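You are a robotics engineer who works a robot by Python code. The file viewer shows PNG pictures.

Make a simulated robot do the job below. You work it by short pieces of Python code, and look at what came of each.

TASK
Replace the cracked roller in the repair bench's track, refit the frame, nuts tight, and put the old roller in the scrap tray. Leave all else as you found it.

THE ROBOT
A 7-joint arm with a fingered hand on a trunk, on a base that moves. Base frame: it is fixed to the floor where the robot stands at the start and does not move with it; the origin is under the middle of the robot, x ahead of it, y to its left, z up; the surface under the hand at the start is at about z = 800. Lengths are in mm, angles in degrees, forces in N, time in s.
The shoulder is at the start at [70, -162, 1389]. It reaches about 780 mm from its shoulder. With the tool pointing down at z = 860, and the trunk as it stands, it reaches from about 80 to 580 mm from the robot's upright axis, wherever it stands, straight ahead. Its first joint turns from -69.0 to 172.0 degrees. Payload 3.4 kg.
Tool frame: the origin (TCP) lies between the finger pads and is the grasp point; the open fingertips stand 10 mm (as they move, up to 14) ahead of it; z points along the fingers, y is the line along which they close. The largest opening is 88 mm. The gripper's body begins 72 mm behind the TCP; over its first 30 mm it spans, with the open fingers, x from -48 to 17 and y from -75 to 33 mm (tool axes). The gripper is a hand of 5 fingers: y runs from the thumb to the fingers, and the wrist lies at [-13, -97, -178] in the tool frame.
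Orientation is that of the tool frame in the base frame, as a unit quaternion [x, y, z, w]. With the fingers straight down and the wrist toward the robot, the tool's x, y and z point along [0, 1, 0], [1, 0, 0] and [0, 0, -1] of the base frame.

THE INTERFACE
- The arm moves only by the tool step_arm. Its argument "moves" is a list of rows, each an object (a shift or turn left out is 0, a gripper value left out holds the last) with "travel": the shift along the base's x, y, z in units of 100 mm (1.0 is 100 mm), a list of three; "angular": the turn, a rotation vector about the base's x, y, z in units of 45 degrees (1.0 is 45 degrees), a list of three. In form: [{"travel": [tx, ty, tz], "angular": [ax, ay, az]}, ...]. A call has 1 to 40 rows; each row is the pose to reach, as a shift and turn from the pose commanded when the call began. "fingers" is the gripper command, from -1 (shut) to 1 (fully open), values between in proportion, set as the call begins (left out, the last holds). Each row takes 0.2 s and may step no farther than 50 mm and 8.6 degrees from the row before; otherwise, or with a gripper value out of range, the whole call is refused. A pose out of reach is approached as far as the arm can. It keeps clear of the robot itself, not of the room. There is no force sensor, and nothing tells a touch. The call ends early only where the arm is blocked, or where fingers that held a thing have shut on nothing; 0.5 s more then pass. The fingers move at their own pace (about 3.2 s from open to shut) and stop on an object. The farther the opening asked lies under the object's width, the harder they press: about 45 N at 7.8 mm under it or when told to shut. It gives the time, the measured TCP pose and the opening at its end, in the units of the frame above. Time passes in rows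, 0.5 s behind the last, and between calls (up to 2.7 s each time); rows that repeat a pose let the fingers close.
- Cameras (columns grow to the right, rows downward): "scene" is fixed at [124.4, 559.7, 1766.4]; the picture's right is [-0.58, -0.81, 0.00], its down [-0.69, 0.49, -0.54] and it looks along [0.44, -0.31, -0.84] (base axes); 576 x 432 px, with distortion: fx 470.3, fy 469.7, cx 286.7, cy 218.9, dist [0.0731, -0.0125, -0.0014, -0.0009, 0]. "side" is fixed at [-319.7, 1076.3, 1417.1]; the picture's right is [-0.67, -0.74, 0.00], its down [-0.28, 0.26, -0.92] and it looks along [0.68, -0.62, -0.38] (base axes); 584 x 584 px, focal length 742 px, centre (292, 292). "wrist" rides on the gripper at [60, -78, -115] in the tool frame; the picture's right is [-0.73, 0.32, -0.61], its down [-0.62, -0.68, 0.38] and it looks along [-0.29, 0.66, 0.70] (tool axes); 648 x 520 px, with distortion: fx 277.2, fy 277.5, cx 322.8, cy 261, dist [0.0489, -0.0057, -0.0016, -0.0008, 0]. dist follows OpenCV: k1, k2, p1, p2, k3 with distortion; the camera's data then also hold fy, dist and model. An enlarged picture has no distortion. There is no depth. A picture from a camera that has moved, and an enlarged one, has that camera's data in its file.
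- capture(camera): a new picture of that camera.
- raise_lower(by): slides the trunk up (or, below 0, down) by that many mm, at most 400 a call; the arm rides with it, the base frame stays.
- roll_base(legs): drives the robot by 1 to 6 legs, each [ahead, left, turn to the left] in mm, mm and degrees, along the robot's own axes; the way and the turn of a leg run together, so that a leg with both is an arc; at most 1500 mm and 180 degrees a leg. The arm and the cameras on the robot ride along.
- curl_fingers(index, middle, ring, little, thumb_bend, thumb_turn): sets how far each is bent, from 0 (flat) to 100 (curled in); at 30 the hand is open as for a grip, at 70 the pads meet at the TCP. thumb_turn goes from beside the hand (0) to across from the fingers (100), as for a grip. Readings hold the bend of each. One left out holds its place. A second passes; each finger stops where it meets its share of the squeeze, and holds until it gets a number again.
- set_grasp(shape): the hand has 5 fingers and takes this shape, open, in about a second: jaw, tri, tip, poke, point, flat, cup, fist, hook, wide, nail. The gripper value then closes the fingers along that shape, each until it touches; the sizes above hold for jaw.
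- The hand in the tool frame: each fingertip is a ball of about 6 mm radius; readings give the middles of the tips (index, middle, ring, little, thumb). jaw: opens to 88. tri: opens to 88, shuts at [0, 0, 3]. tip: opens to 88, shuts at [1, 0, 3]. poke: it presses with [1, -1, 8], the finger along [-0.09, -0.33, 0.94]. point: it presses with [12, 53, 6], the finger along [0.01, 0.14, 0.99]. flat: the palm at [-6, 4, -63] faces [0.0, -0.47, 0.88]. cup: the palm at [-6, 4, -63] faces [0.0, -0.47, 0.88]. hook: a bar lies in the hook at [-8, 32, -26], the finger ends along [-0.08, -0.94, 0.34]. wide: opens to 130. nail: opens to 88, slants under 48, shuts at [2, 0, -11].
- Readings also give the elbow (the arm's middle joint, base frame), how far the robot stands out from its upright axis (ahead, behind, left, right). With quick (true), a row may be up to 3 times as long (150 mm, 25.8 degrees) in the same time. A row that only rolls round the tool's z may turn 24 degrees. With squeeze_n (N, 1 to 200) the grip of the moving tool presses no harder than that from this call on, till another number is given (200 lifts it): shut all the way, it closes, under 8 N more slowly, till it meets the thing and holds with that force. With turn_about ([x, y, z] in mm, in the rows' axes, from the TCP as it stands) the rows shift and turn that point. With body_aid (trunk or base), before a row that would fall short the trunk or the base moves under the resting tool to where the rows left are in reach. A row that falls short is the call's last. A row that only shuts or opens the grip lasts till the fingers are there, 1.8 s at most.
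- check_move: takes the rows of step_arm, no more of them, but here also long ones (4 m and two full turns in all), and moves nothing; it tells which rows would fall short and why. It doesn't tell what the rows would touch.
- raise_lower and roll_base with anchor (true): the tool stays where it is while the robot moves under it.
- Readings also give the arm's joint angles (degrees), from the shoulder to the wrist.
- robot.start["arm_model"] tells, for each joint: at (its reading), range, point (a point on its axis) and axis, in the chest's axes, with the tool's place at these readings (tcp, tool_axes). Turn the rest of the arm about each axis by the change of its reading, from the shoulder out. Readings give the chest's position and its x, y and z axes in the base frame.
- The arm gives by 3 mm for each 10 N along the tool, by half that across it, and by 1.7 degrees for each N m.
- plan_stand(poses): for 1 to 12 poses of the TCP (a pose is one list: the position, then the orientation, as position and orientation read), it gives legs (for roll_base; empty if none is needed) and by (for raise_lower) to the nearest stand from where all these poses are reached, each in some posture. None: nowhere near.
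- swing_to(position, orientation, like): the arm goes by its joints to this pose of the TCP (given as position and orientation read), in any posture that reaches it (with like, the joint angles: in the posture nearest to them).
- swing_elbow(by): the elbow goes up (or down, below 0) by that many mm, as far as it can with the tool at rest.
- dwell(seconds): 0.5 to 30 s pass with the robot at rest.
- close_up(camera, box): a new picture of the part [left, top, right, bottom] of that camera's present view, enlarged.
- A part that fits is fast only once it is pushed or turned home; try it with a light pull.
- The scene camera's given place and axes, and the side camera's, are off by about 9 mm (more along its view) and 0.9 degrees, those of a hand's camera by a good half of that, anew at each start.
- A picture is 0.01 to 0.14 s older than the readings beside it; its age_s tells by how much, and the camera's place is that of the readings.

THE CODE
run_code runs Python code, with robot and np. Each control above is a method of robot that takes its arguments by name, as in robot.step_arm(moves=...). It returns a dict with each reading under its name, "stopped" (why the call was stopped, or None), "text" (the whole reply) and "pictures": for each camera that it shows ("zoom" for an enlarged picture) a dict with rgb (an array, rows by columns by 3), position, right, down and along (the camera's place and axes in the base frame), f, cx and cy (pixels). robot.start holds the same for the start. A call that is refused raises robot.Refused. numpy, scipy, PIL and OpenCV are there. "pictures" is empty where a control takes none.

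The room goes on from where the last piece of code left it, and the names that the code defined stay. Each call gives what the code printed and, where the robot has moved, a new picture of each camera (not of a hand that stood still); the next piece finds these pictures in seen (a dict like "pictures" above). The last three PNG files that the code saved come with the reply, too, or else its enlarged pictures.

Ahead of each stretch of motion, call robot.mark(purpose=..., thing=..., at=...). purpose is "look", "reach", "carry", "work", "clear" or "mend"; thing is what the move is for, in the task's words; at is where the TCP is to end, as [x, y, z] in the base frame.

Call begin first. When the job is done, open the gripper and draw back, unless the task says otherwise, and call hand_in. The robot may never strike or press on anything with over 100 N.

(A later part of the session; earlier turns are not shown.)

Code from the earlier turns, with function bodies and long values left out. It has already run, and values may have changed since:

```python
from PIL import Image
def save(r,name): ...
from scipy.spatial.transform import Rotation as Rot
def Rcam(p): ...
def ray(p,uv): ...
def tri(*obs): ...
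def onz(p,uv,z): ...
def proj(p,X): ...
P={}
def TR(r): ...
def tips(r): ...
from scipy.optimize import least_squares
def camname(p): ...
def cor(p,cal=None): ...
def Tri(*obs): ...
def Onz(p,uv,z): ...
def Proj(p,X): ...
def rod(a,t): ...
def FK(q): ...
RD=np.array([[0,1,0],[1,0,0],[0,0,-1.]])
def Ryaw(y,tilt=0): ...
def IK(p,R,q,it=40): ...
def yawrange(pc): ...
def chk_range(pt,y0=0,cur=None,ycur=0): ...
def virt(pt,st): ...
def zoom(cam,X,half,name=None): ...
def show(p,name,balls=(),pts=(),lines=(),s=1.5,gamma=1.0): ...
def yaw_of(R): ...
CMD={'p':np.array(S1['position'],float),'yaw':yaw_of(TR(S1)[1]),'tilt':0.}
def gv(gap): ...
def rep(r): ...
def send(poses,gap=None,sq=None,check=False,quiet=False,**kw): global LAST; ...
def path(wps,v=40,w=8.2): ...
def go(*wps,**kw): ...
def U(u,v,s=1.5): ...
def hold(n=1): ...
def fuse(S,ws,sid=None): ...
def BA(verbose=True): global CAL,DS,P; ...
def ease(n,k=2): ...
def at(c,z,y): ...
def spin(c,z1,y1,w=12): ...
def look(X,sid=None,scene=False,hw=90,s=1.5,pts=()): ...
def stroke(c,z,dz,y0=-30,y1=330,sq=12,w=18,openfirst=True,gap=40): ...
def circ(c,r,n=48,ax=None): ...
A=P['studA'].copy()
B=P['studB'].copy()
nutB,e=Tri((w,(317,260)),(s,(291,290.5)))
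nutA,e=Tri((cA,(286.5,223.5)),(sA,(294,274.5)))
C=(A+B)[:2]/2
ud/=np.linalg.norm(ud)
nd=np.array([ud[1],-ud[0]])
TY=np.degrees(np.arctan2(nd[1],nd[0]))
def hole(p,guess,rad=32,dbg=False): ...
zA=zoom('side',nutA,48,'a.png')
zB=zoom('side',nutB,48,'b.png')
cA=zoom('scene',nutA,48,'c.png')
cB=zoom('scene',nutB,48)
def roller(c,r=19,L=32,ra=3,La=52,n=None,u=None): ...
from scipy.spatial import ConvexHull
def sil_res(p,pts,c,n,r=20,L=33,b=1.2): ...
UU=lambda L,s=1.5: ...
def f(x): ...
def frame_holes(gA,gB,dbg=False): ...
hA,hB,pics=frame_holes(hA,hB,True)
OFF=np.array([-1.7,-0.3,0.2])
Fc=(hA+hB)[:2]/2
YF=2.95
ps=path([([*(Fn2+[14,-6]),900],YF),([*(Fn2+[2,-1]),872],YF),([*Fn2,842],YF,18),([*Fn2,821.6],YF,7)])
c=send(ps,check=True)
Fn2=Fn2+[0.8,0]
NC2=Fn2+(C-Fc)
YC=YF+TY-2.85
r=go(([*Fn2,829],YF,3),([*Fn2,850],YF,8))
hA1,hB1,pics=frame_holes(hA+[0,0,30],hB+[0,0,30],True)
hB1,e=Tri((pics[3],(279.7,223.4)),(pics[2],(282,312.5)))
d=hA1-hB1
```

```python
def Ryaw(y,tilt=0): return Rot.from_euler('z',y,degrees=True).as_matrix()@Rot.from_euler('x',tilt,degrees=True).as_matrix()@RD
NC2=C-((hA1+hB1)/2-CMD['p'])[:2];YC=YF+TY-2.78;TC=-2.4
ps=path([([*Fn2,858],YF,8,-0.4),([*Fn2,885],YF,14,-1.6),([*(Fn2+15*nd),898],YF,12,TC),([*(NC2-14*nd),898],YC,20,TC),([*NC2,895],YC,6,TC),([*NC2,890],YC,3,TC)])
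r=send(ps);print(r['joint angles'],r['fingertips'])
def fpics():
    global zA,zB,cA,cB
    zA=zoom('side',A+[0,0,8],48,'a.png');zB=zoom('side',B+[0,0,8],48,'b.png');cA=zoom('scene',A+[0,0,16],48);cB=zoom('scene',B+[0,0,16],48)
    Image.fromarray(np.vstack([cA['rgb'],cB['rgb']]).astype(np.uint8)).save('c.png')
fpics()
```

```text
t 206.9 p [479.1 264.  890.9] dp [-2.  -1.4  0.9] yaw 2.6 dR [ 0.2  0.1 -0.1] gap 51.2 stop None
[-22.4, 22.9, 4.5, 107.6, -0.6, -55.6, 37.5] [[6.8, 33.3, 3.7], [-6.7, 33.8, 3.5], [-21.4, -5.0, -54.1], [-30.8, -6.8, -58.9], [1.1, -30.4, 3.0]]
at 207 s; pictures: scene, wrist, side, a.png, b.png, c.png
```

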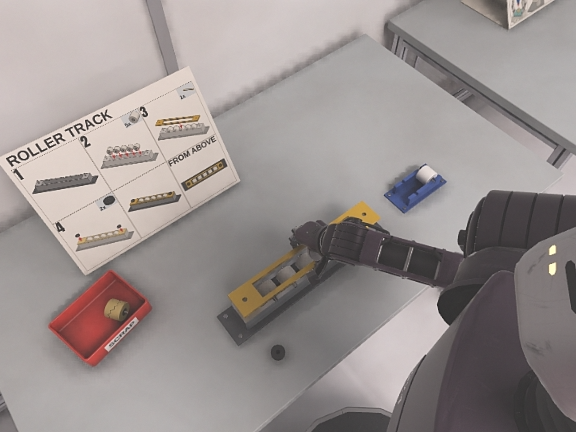

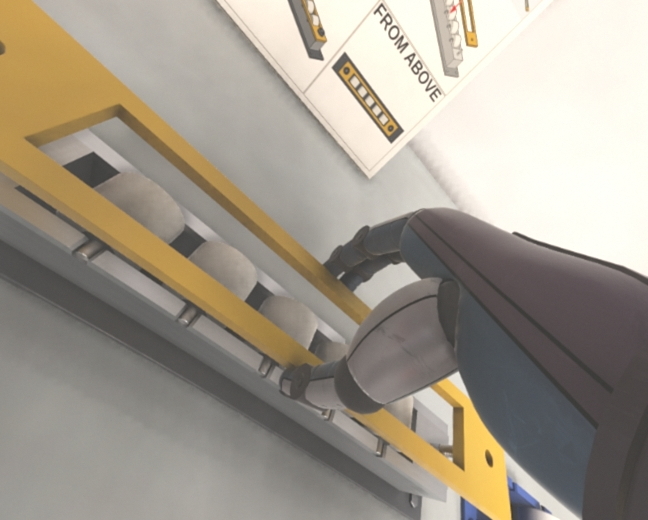

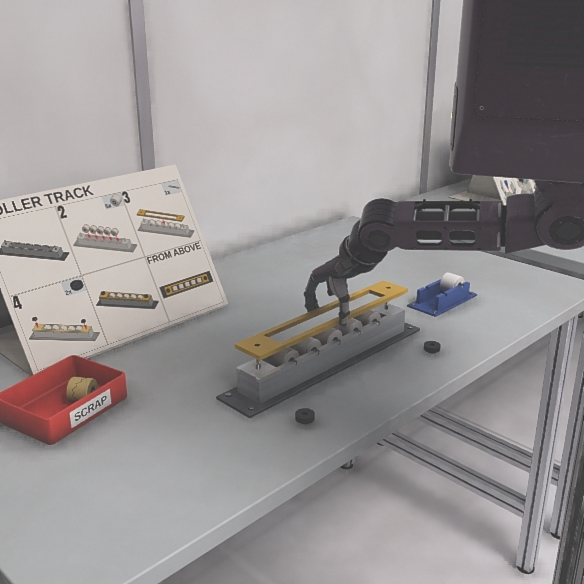

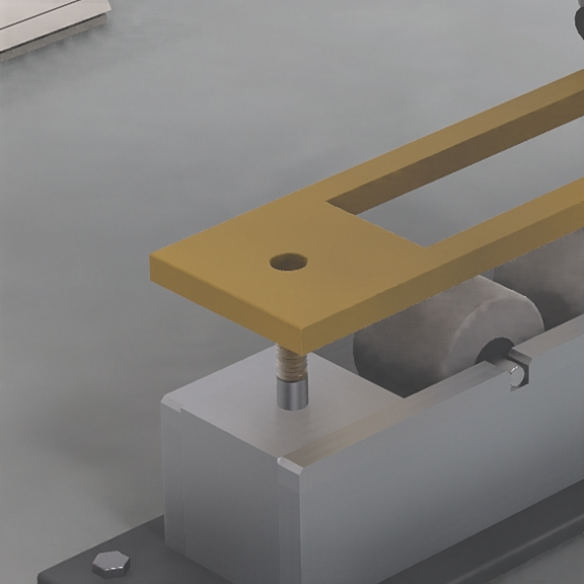

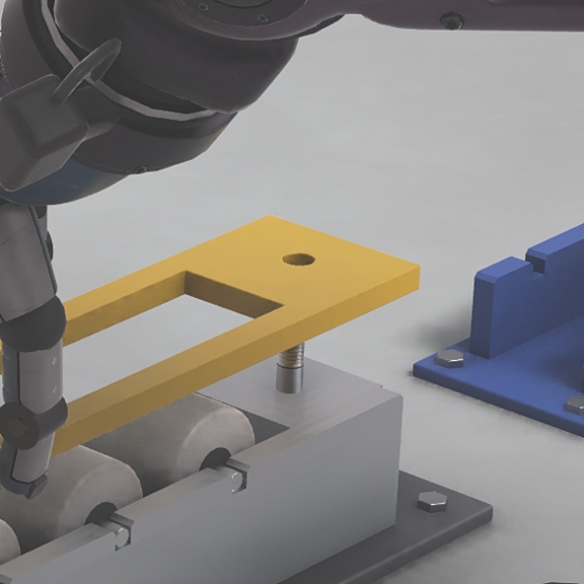

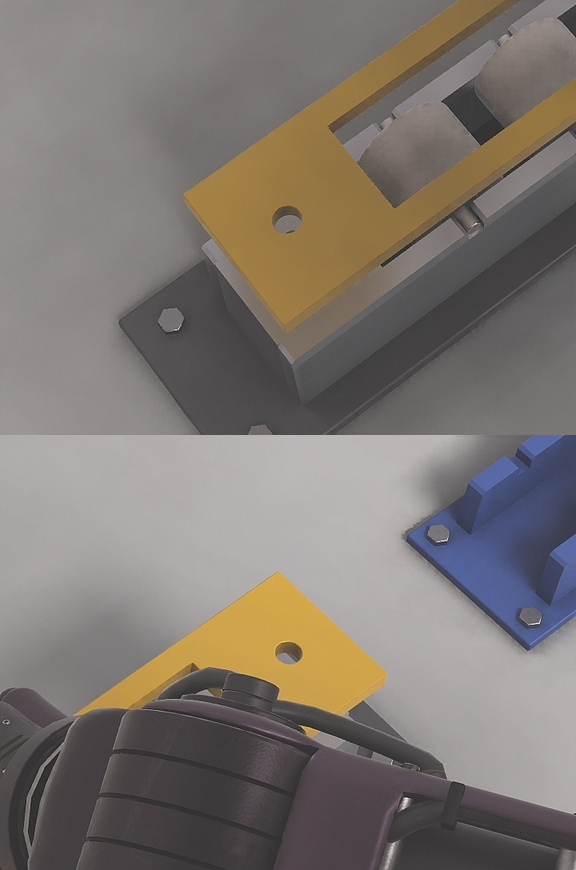

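```python
def fmeas(ga,gb,gca,gcb):
    a,e1=Tri((cA,hole(cA,gca,24,True)),(zA,hole(zA,ga,28,True)));b,e2=Tri((cB,hole(cB,gcb,20,True)),(zB,hole(zB,gb,24,True)))
    d=a-b;print('A err',a-A,'B err',b-B,np.array(e1+e2),'len',np.linalg.norm(d))
    dy=np.degrees(np.arctan2(-d[0],d[1]))-TY;dp=np.degrees(np.arcsin(d[2]/320));print('dyaw %.2f pitch %.2f'%(dy,dp))
    return (a+b)/2-(A+B)/2,dy,dp
dc,dy,dp=fmeas((288,262),(298,259),(286,219),(288,217))
```

```text
ell [286.6 219.5] [28.8 31.1]
ell [288.3 262. ] [18.4 38.3]
ell [288.3 217.9] [23.6 28. ]
ell [299.4 259.6] [13.1 31. ]
A err [ 0.1  0.5 16.8] B err [-1.1 -0.1 18.6] [0.2 0.2 0.2 0.2] len 320.2634262247671
dyaw -0.21 pitch -0.34
at 207 s; pictures: none, as the robot has not moved
```

```python
NC2=NC2-dc[:2];YC-=dy;TC-=dp
r=go(([*NC2,890-(dc[2]-9.5)],YC,2.5,TC))
fpics()
dc,dy,dp=fmeas(*[Proj(p,X+[0,0,9.5])[0] for p,X in ((zA,A),(zB,B),(cA,A),(cB,B))])
```

```text
t 208.1 p [480.3 263.2 883.6] dp [-1.3 -1.9  1.8] yaw 2.8 dR [ 0.   0.1 -0.2] gap 51.2 stop None
ell [290.  225.6] [28.6 30.7]
ell [289.6 289.9] [18.7 38.6]
ell [285.8 227.5] [23.5 27.7]
ell [297.7 285. ] [13.1 31.4]
A err [ 1.1 -0.5  8.1] B err [-0.  -1.2  9.7] [0.1 0.1 0.2 0.2] len 320.3399552304412
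dyaw -0.20 pitch -0.31
at 208 s; pictures: scene, wrist, side, a.png, b.png, c.png
```

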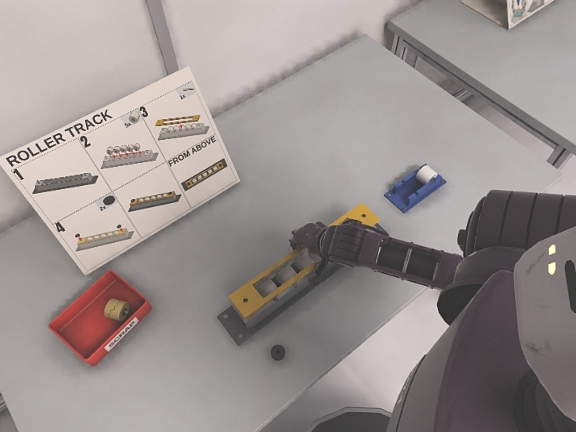

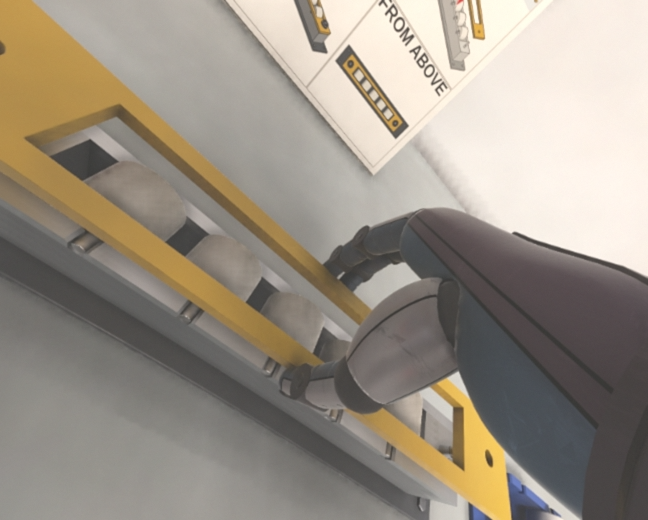

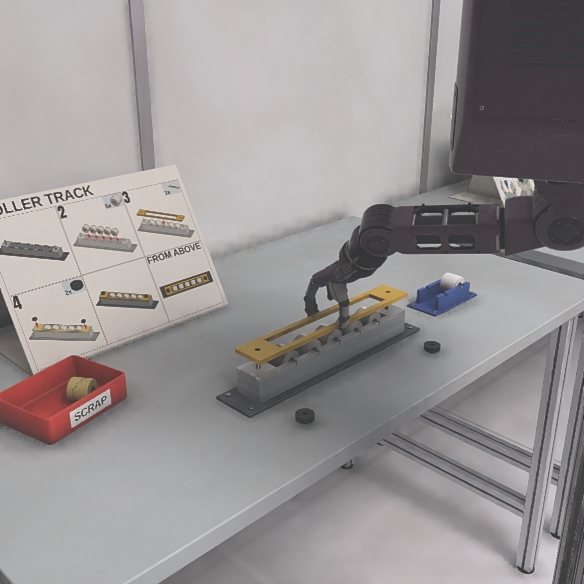

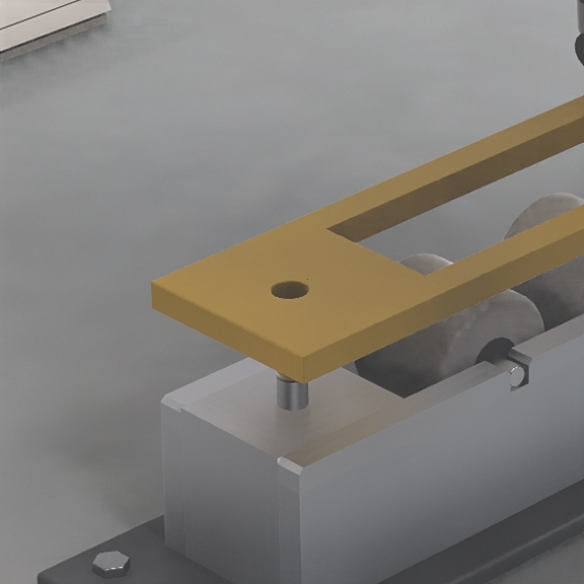

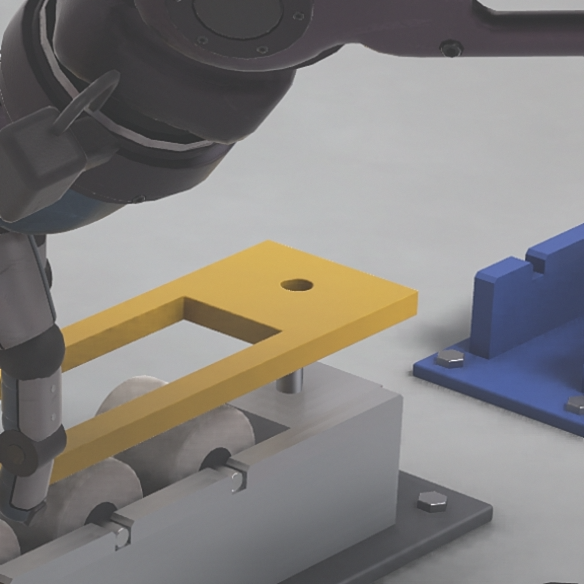

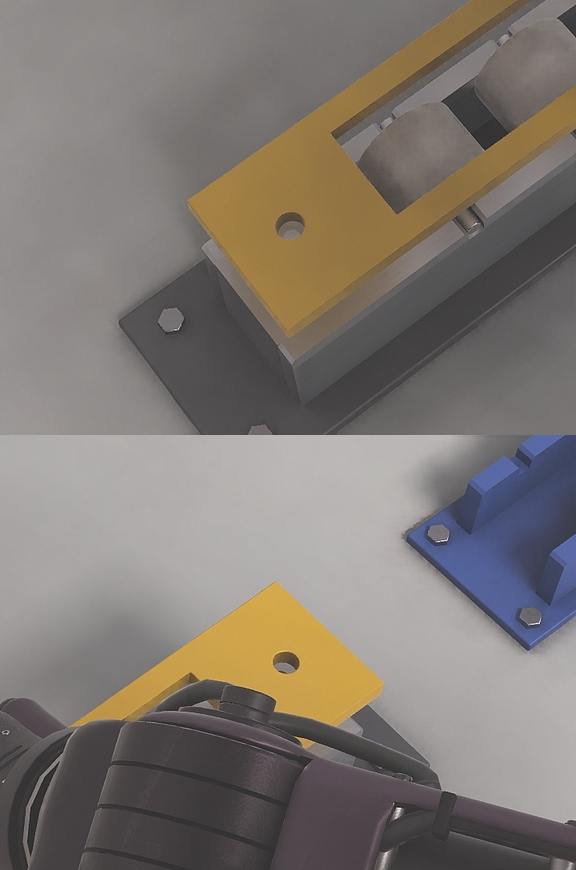

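```python
NC2=NC2-dc[:2];YC+=0.15;z=CMD['p'][2];zhome=z-(dc[2]+15.8)
r=go(([*NC2,z-0.7],YC,2,TC),([*NC2,z-5],YC,1.5,TC),([*NC2,z-12],YC,2.5,TC))
fpics();print(zhome)
```

```text
t 209.8 p [478.8 266.1 869.8] dp [-2.3  0.1  0. ] yaw 2.9 dR [-0.1  0.2  0.1] gap 50.9 stop None
857.047997373692
at 210 s; pictures: scene, wrist, side, a.png, b.png, c.png
```

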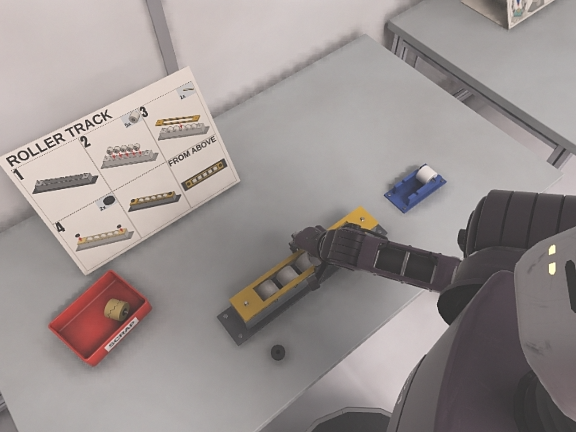

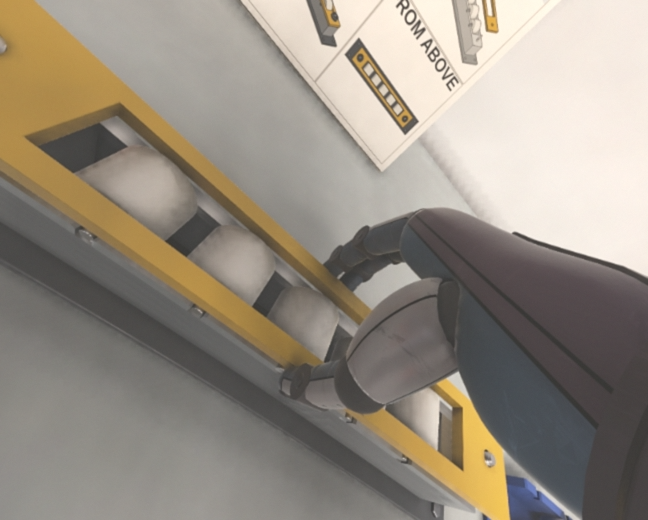

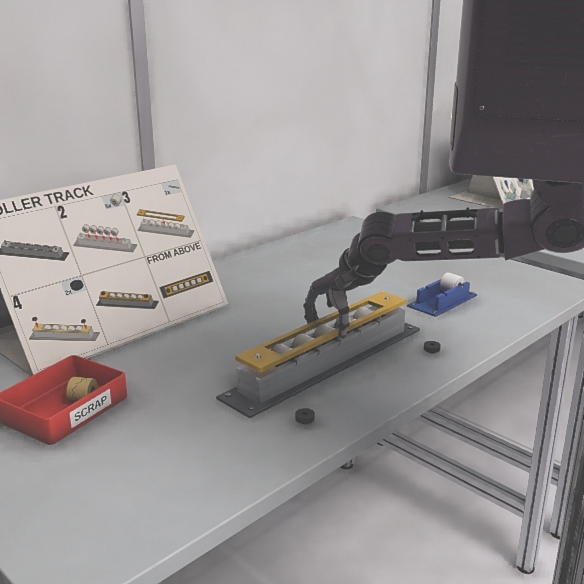

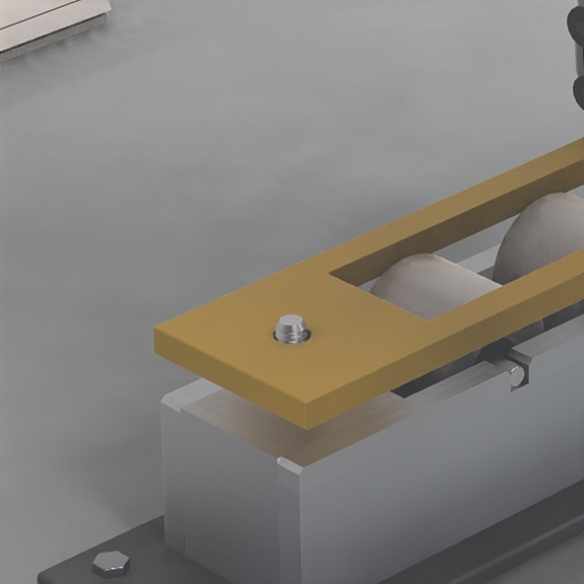

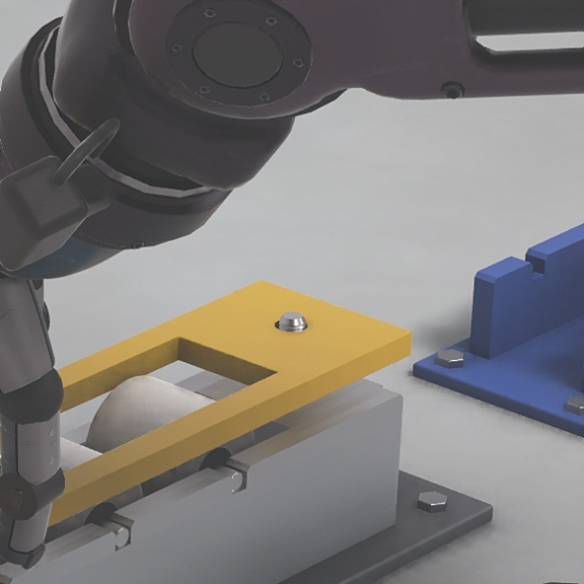

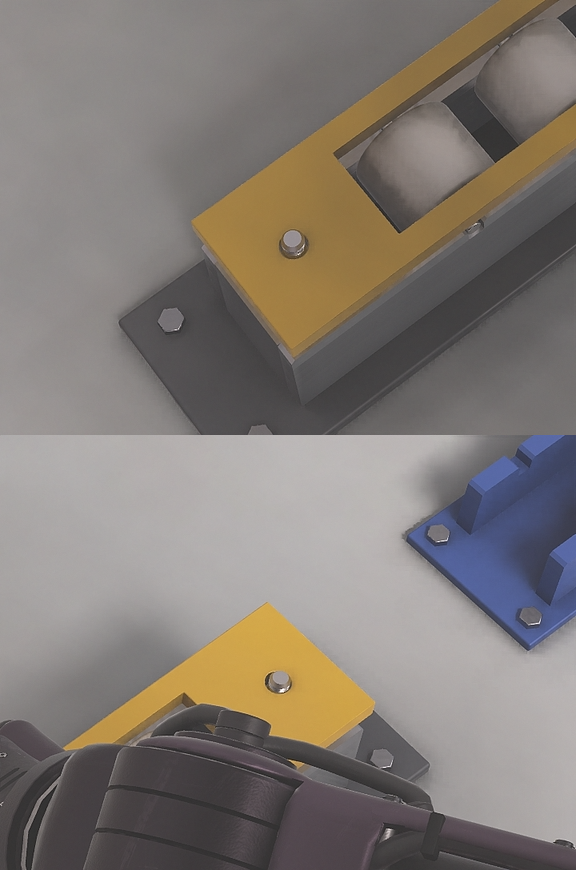

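```python
r=go(([*NC2,857.2],YC,3,TC))
robot.mark(purpose='clear',thing='frame',at=[*NC2,890])
send(hold(1),gap=72)
zA=zoom('side',A,48);zB=zoom('side',B,48)
Image.fromarray(np.hstack([zA['rgb'],zB['rgb']]).astype(np.uint8)).save('a.png')
nz=[zoom('side',nutA,48),zoom('side',nutB,48)];nc_=[zoom('scene',nutA,48),zoom('scene',nutB,48)]
g=lambda im:(255*(np.asarray(im)/255.)**.6).astype(np.uint8)
Image.fromarray(np.hstack([g(p['rgb']) for p in nz])).save('b.png');Image.fromarray(np.hstack([g(p['rgb']) for p in nc_])).save('c.png')
```

```text
t 211.1 p [479.9 265.5 863.6] dp [-1.2 -0.5  6.4] yaw 2.9 dR [ 0.  -0.3  0.2] gap 50.0 stop None
t 212.5 p [478.6 265.7 856.5] dp [-2.5 -0.3 -0.7] yaw 2.9 dR [-0.1  0.1  0.1] gap 70.5 stop None
at 212 s; pictures: scene, wrist, side, a.png, b.png, c.png
```

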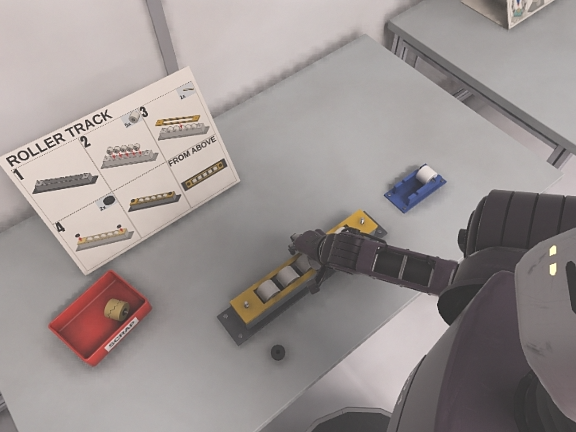

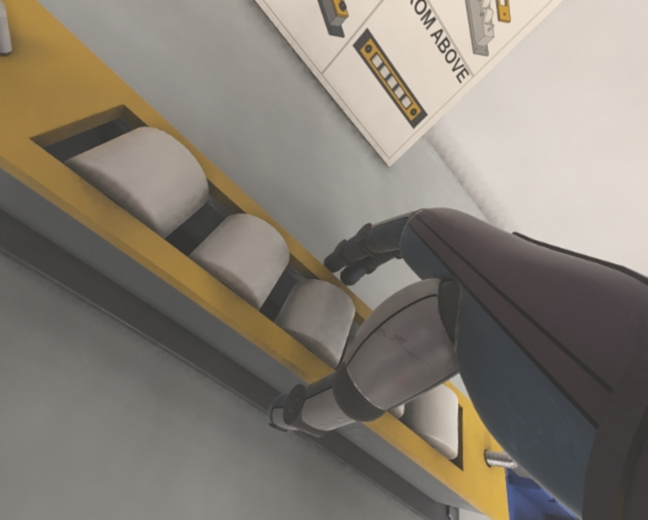

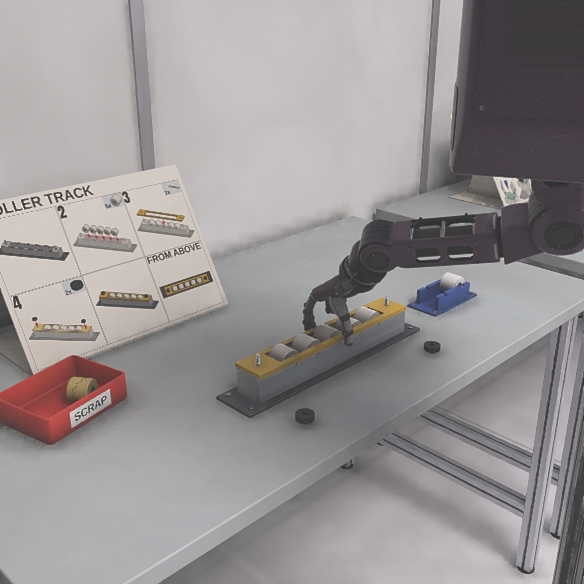

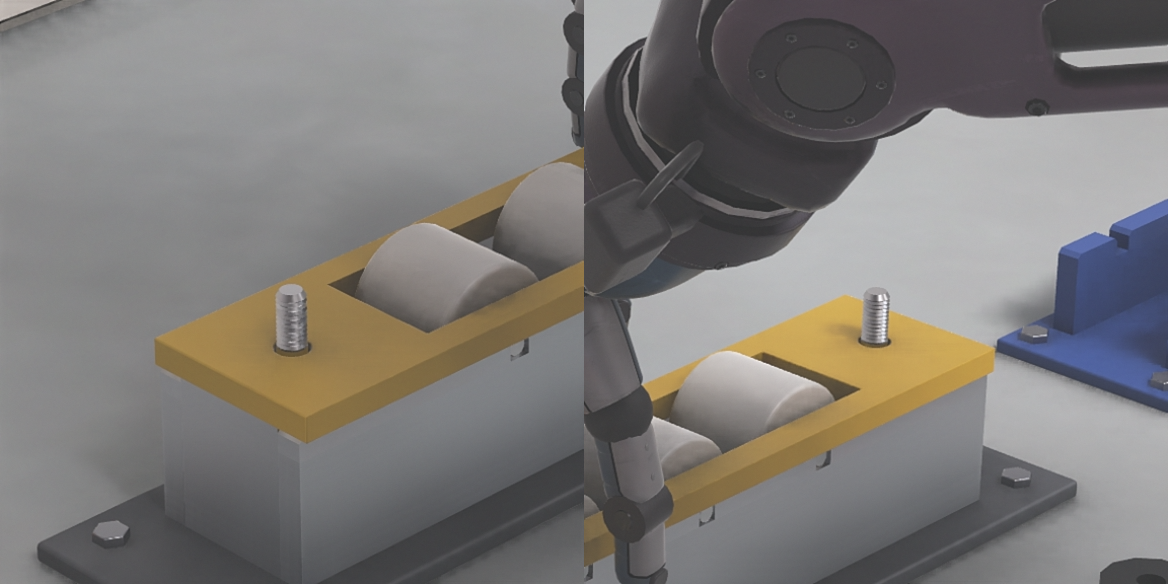

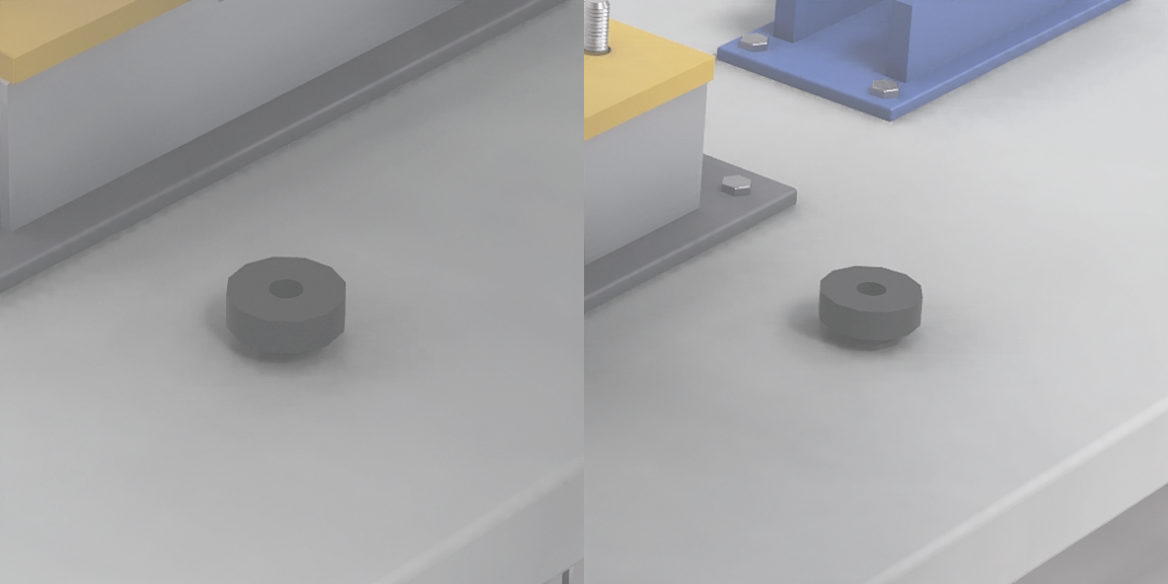

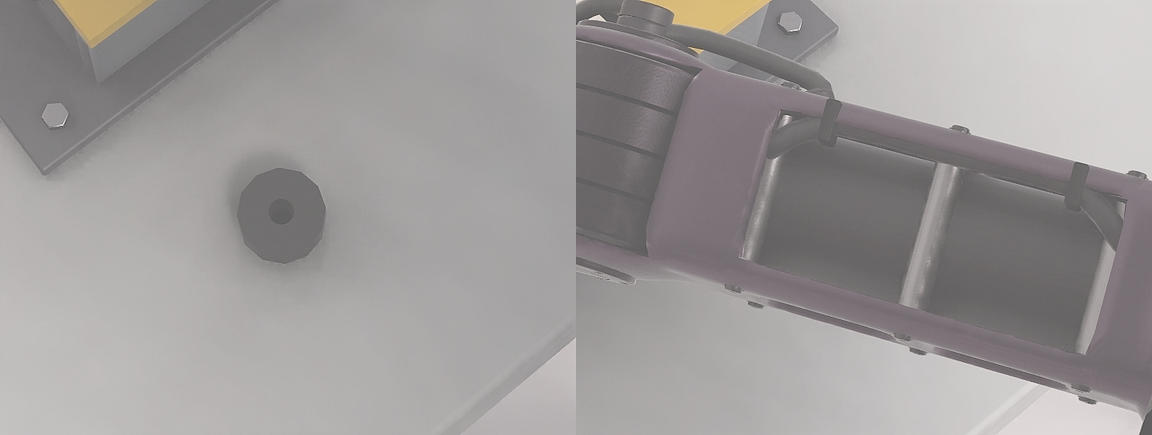

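```python
nutA,e=Tri((nc_[0],(281.5,211.5)),(nz[0],(286,288.5)));nutB=Onz(nz[1],(871.5-584,288.5),814.5);print(nutA,e,nutB)
OFF=np.array([-1.9,-0.4,0.4]);Bn=nutB[:2]-OFF[:2]
go(([*NC2,885],YC,14,TC/2),quiet=True)
robot.mark(purpose='reach',thing='right nut',at=[*Bn,812])
ps=path([([*(NC2-12*ud-8*nd),902],YC+14,40,0),([*(Bn+15*ud+6*nd),885],105),([*at(Bn,845,130)],130,20),(at(Bn,822,130),130,12),(at(Bn,812.4,130),130,5)]);c=send(ps,check=True);print(len(ps),c);assert c.startswith('every')
r=send(ps,gap=43);print(r['joint angles'])
w,s,_=look(nutB,s=1.2)
```

```text
[371.  420.7 814.5] [np.float64(0.0033873871423328672), np.float64(0.0033873871423875123)] [383.6  99.6 814.5]
21 every row is in reach
fingertips at the last pose, as now bent (base frame): [[350.0, 127.0, 810.0], [361.0, 136.0, 810.0], [403.0, 108.0, 859.0], [411.0, 114.0, 865.0], [410.0, 66.0, 811.0]]
t 218.8 p [384.3  98.5 813.9] dp [-0.8 -1.1  1.5] yaw 130.0 dR [ 0.1 -0.2  0.2] gap 42.2 stop None
[13.2, 62.1, -80.4, 48.7, -31.8, 56.5, 20.5]
fused [383.2  97.8 813.5] -CMD [-1.9 -1.9  1.1] tips [[7.2, 26.9, 2.9], [-6.2, 27.1, 3.2], [-0.3, -27.6, 2.3]]
at 219 s; pictures: scene, wrist, side, a.png, b.png
```

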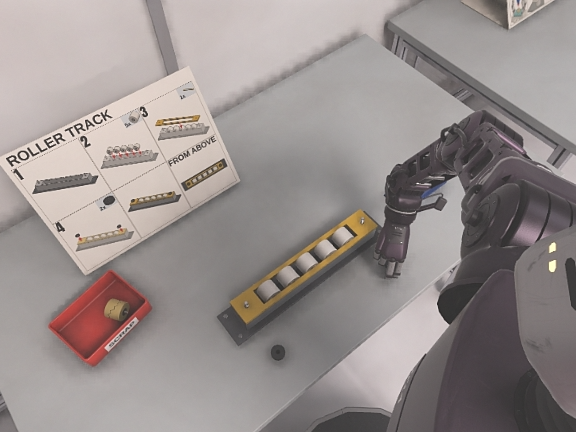

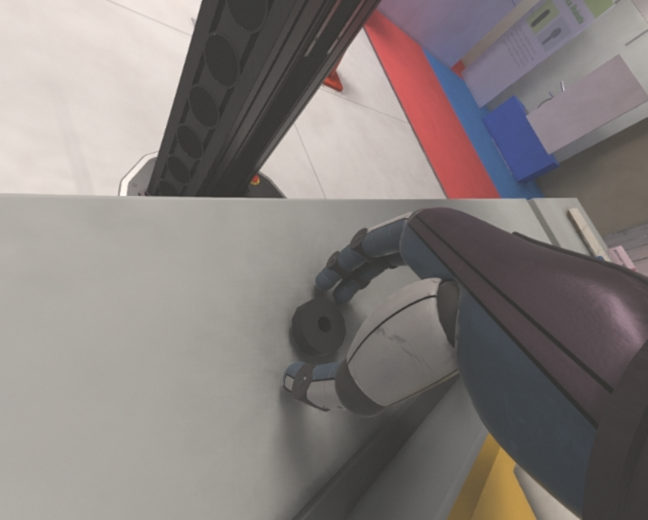

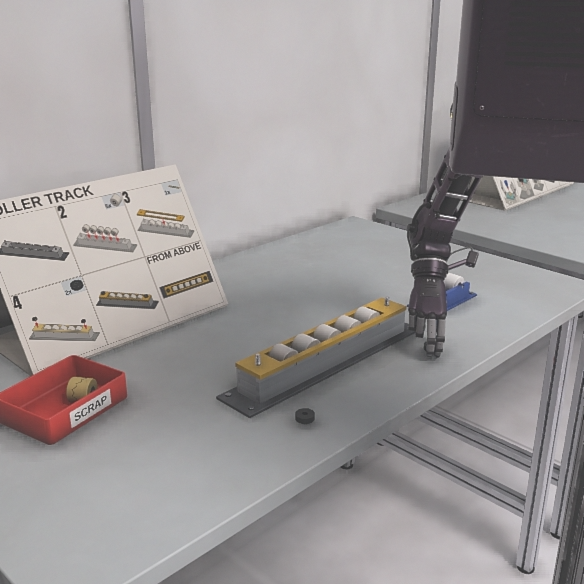

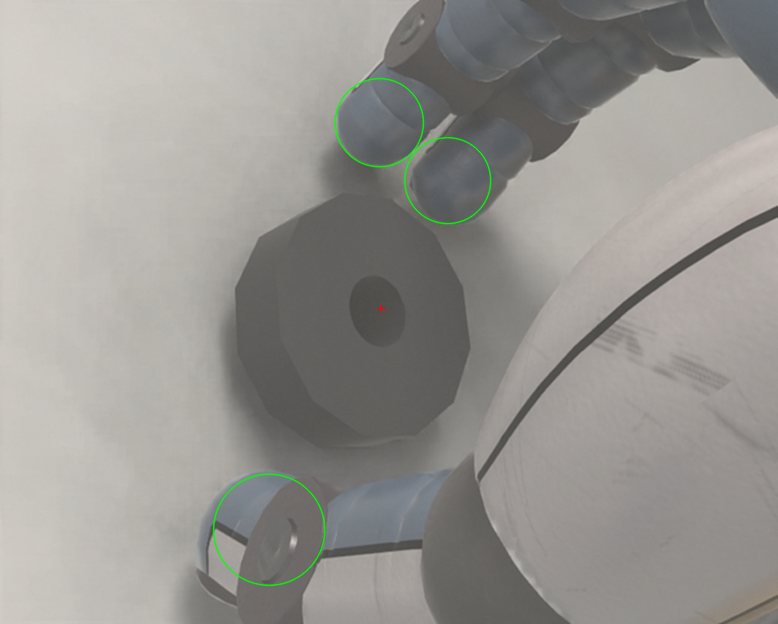

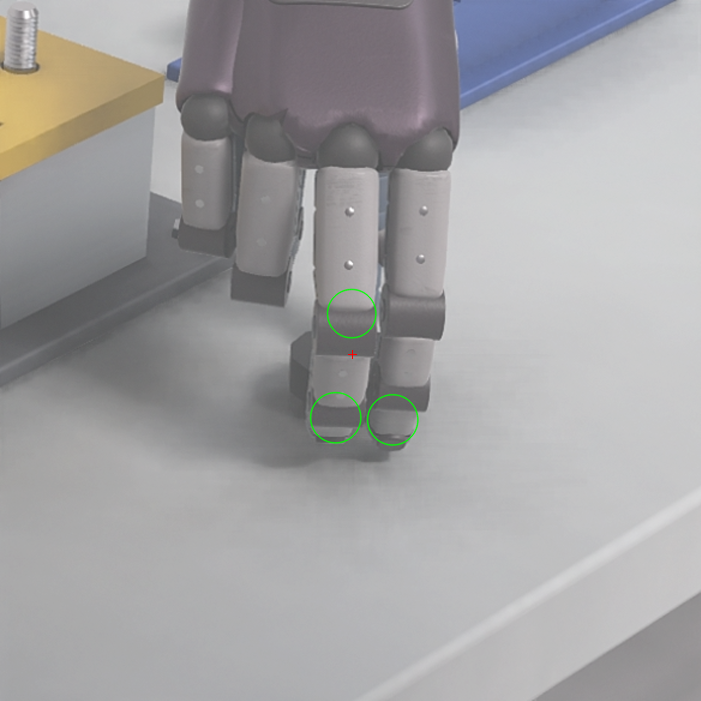

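```python
Bn=Bn+[0.1,0.9]
send([(at(Bn,811.6,130),130,0.)],gap=36,quiet=True)
r=send(hold(3),gap=0,sq=12);print(r['fingertips'])
OFF=np.array([-1.6,-0.8,0.3]);NB=B[:2]-OFF[:2]
robot.mark(purpose='carry',thing='right nut onto its stud',at=[*NB,875])
ps=path([(at(Bn,828,130),130,8),(at(Bn,885,165),165),([*(Bn+25*nd),905],185),([*(NB-10*nd),905],232),(at(NB,899,245),245),(at(NB,890.5,245),245,4.5)]);c=send(ps,check=True);print(len(ps),c);assert c.startswith('every')
r=send(ps);print(r['joint angles'])
w,s,c=look(B,s=1.5,scene=True)
```

```text
t 221.2 p [382.5  99.3 812.2] dp [-2.7 -1.2  0.6] yaw 130.0 dR [ 0.1 -0.2  0.2] gap 23.3 stop None
[[6.8, 16.3, 2.5], [-7.3, 16.7, 2.9], [-21.0, -6.5, -51.2], [-29.5, -8.0, -57.0], [0.5, -17.7, 2.1]]
21 every row is in reach
fingertips at the last pose, as now bent (base frame): [[487.0, 88.0, 888.0], [473.0, 93.0, 888.0], [471.0, 120.0, 943.0], [463.0, 124.0, 948.0], [495.0, 122.0, 889.0]]
t 225.8 p [487.2 103.8 890.1] dp [-2.6 -2.  -0.4] yaw 245.0 dR [-0.  -0.1  0. ] gap 22.2 stop None
[53.6, 64.5, -111.0, 79.1, -108.2, 71.1, -7.0]
fused [487.8 103.8 889.9] -CMD [-2.  -2.1 -0.6] tips [[6.8, 16.3, 2.5], [-7.3, 16.7, 2.9], [0.5, -17.7, 2.1]]
at 226 s; pictures: scene, wrist, side, a.png, b.png, c.png
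```

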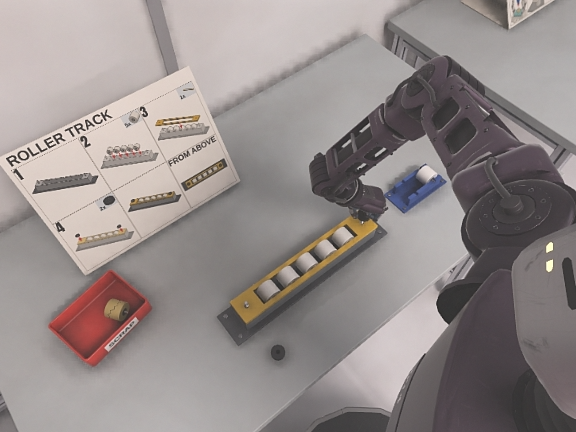

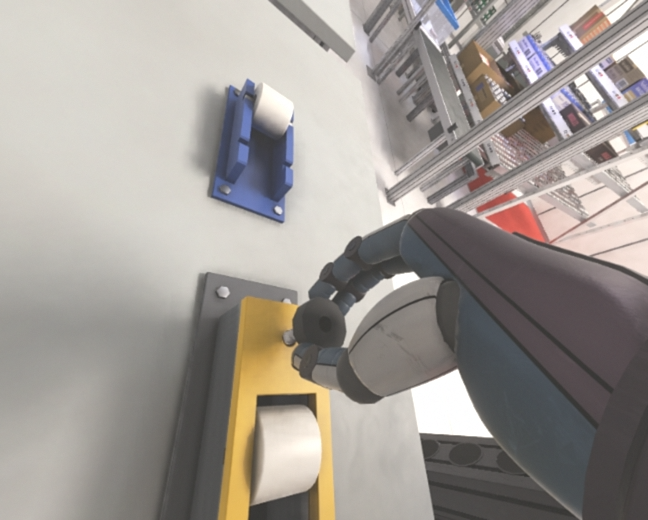

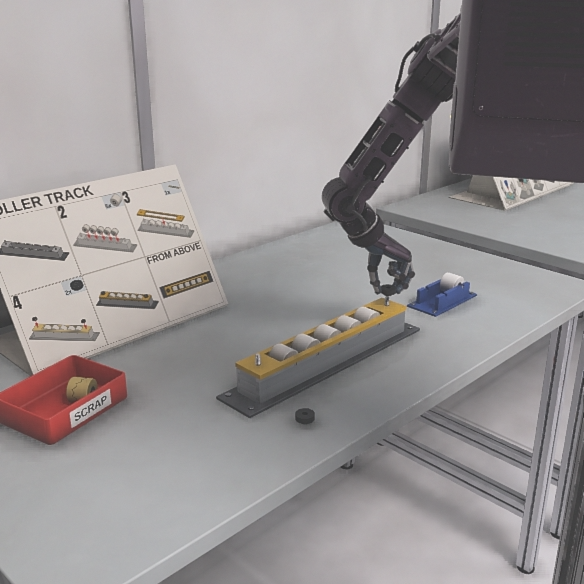

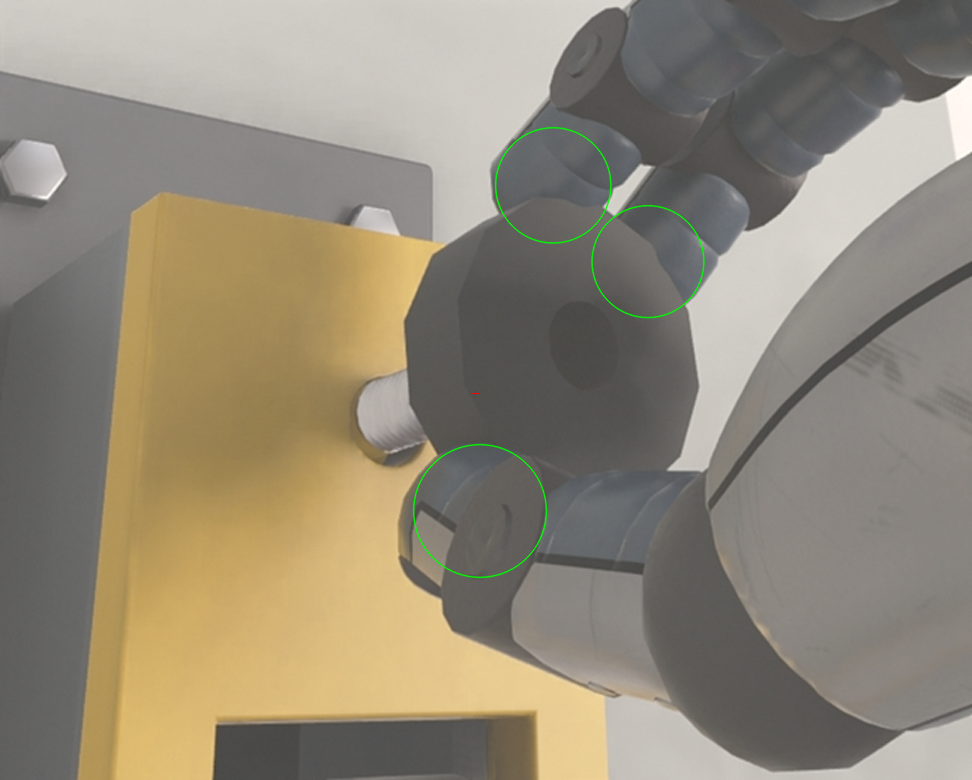

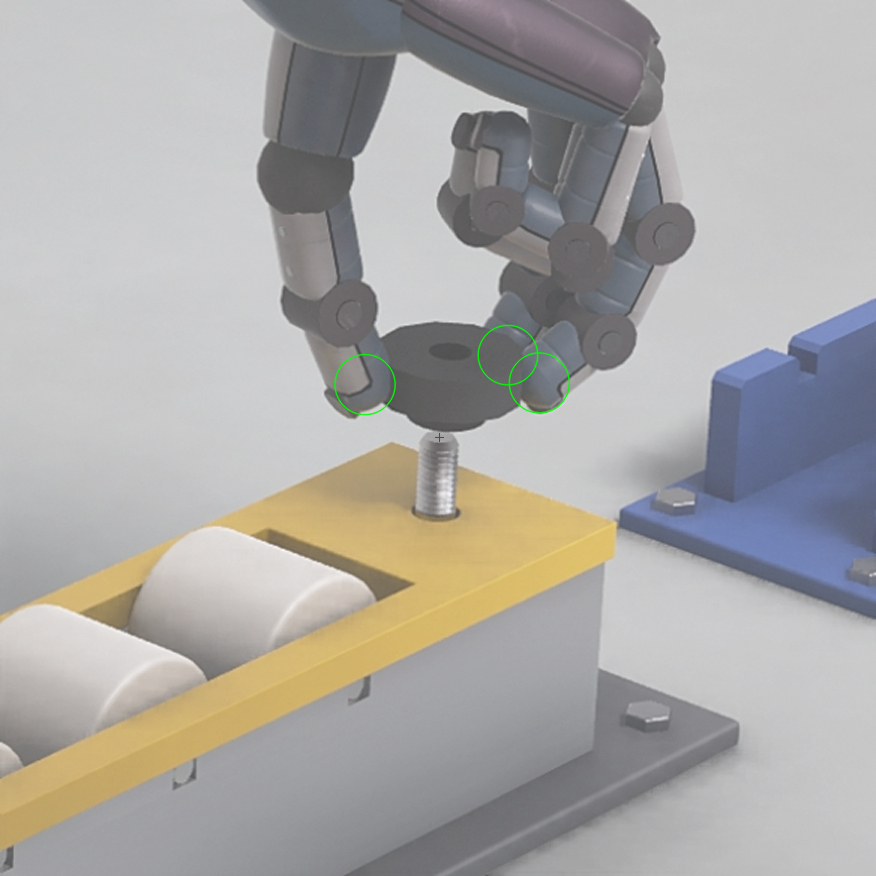

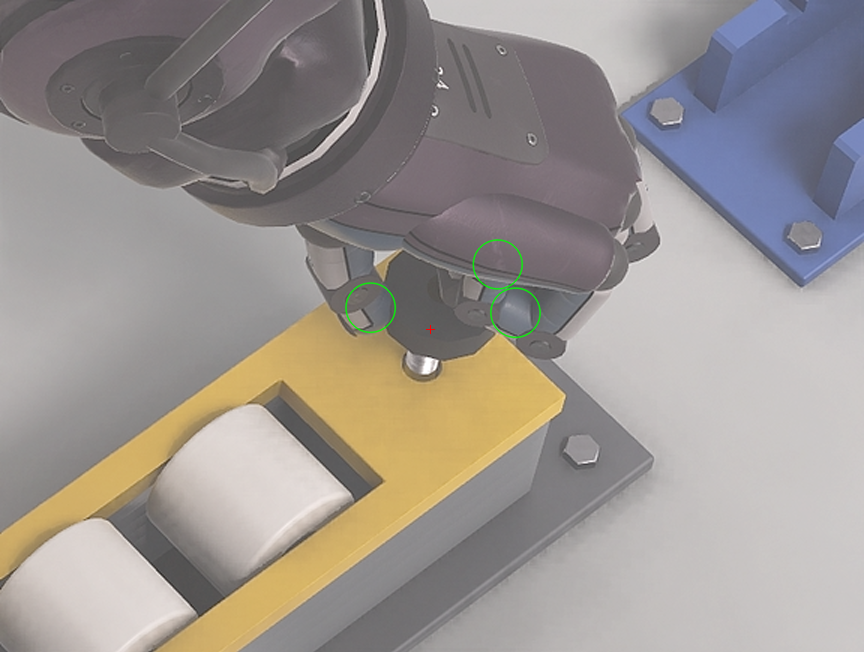

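```python
def nut_pts(c,R):
    t=np.radians(np.arange(12)*30);ring=np.c_[np.cos(t),np.sin(t),0*t]
    return c+(ring*15)@R.T,c+(ring*15-[0,0,10])@R.T,c+(circ([0,0,-14],8.5))@R.T
def hull_res(p,pts,X):
    h=ConvexHull(Proj(p,X)).equations;q=cor(p);sc=((X.mean(0)-q['position'])@q['along'])/p['f']
    return (np.c_[pts,np.ones(len(pts))]@h.T).max(1)*sc
def fit_nut(stud,w,s,c,wh,sh,wv,ss,cs,wax,wst):
    def f(x):
        cc=stud+x[:3];R=Rot.from_euler('zyx',x[3:6],degrees=True).as_matrix();dw=x[6:9]
        T,Bo,Co=nut_pts(cc,R);V=Proj(w,np.vstack([T,Bo])-dw)
        rv=[(V[np.argmin(np.linalg.norm(V-v,axis=1))]-v)*.15 for v in wv]
        a,b=Proj(w,np.array([stud,stud-[0,0,16]])-dw);n=np.array([a[1]-b[1],b[0]-a[0]]);n/=np.linalg.norm(n)
        al=np.vstack([T,Bo,Co])
        return np.r_[(Proj(w,cc-dw)[0]-wh)*.3,(Proj(s,cc)[0]-sh)*.8,np.ravel(rv),hull_res(s,ss,al),hull_res(c,cs,al) if len(cs) else [],(wax-a)@n*.3,np.ravel([(Proj(w,X-dw)[0]-uv)*.3 for X,uv in wst]),dw*.3]
    o=min([least_squares(f,[0,0,18,a0,0,0,0,0,0],loss='soft_l1',f_scale=.3) for a0 in (0,10,20)],key=lambda o:o.cost)
    R=Rot.from_euler('zyx',o.x[3:6],degrees=True).as_matrix();bot=o.x[:3]+R@[0,0,-14]
    print('top',o.x[:3],'angles',o.x[3:6],'dw',o.x[6:],'bottom',bot,'rms %.2f'%np.sqrt(np.mean(o.fun**2)));return o.x,bot
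bBf=P['boltB_near']+P['boltA_far']-P['boltA_near']
x,bot=fit_nut(B,w,s,c,U(584,345),U(451,351),UU([(540,197),(602,209),(652,247),(686,308),(699,385),(684,457),(466,385),(458,307),(433,254),(404,322),(410,402)]),UU([(447,431),(445,322),(400,326),(415,423),(480,425),(515,411)]),UU([(388,265),(386,310),(391,330),(412,352),(443,361),(475,353),(492,335)]),UU([(386.5,413.5),(417,404.5)]),[(bBf,U(33,169))])
```

```text
top [-1.3 -0.6 19.3] angles [-6.2  0.1 -3.1] dw [1.1 1.3 3.7] bottom [-1.3 -1.3  5.3] rms 0.46
at 226 s; pictures: none, as the robot has not moved
```

```python
def nut_lines(cc,ang):
    T,Bo,Co=nut_pts(cc,Rot.from_euler('zyx',ang,degrees=True).as_matrix());return [np.vstack([T,T[:1]]),np.vstack([Bo,Bo[:1]]),circ(cc,4.3)]
def crop(name,p,X,s,half):
    im=Image.open(name);u,v=(Proj(p,X)[0]+.5)*s;im.crop((int(u-half),int(v-half),int(u+half),int(v+half))).save(name);return int(u-half),int(v-half)
X2,e=Tri((w,U(584,345)),(s,U(451,351)));print(X2-B,e)
show(c,'a.png',lines=nut_lines(B+x[:3],x[3:6]),s=4,gamma=.6);print(crop('a.png',c,B+[0,0,10],4,300))
show(c,'b.png',s=4,gamma=.6);crop('b.png',c,B+[0,0,10],4,300)
show(w,'c.png',lines=nut_lines(B+x[:3]-x[6:],x[3:6])+[circ(B-[0,0,15.8],4),circ(B-[0,0,15.8]-x[6:],4)],pts=[bBf,P['boltB_near'],P['wB_far'],P['wB_near']],s=1.5,gamma=.7)
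```

```text
[-0.5 -1.2 18.4] [np.float64(0.32997532618045594), np.float64(0.32997532618033054)]
(861, 520)
at 226 s; pictures: a.png, b.png, c.png
```

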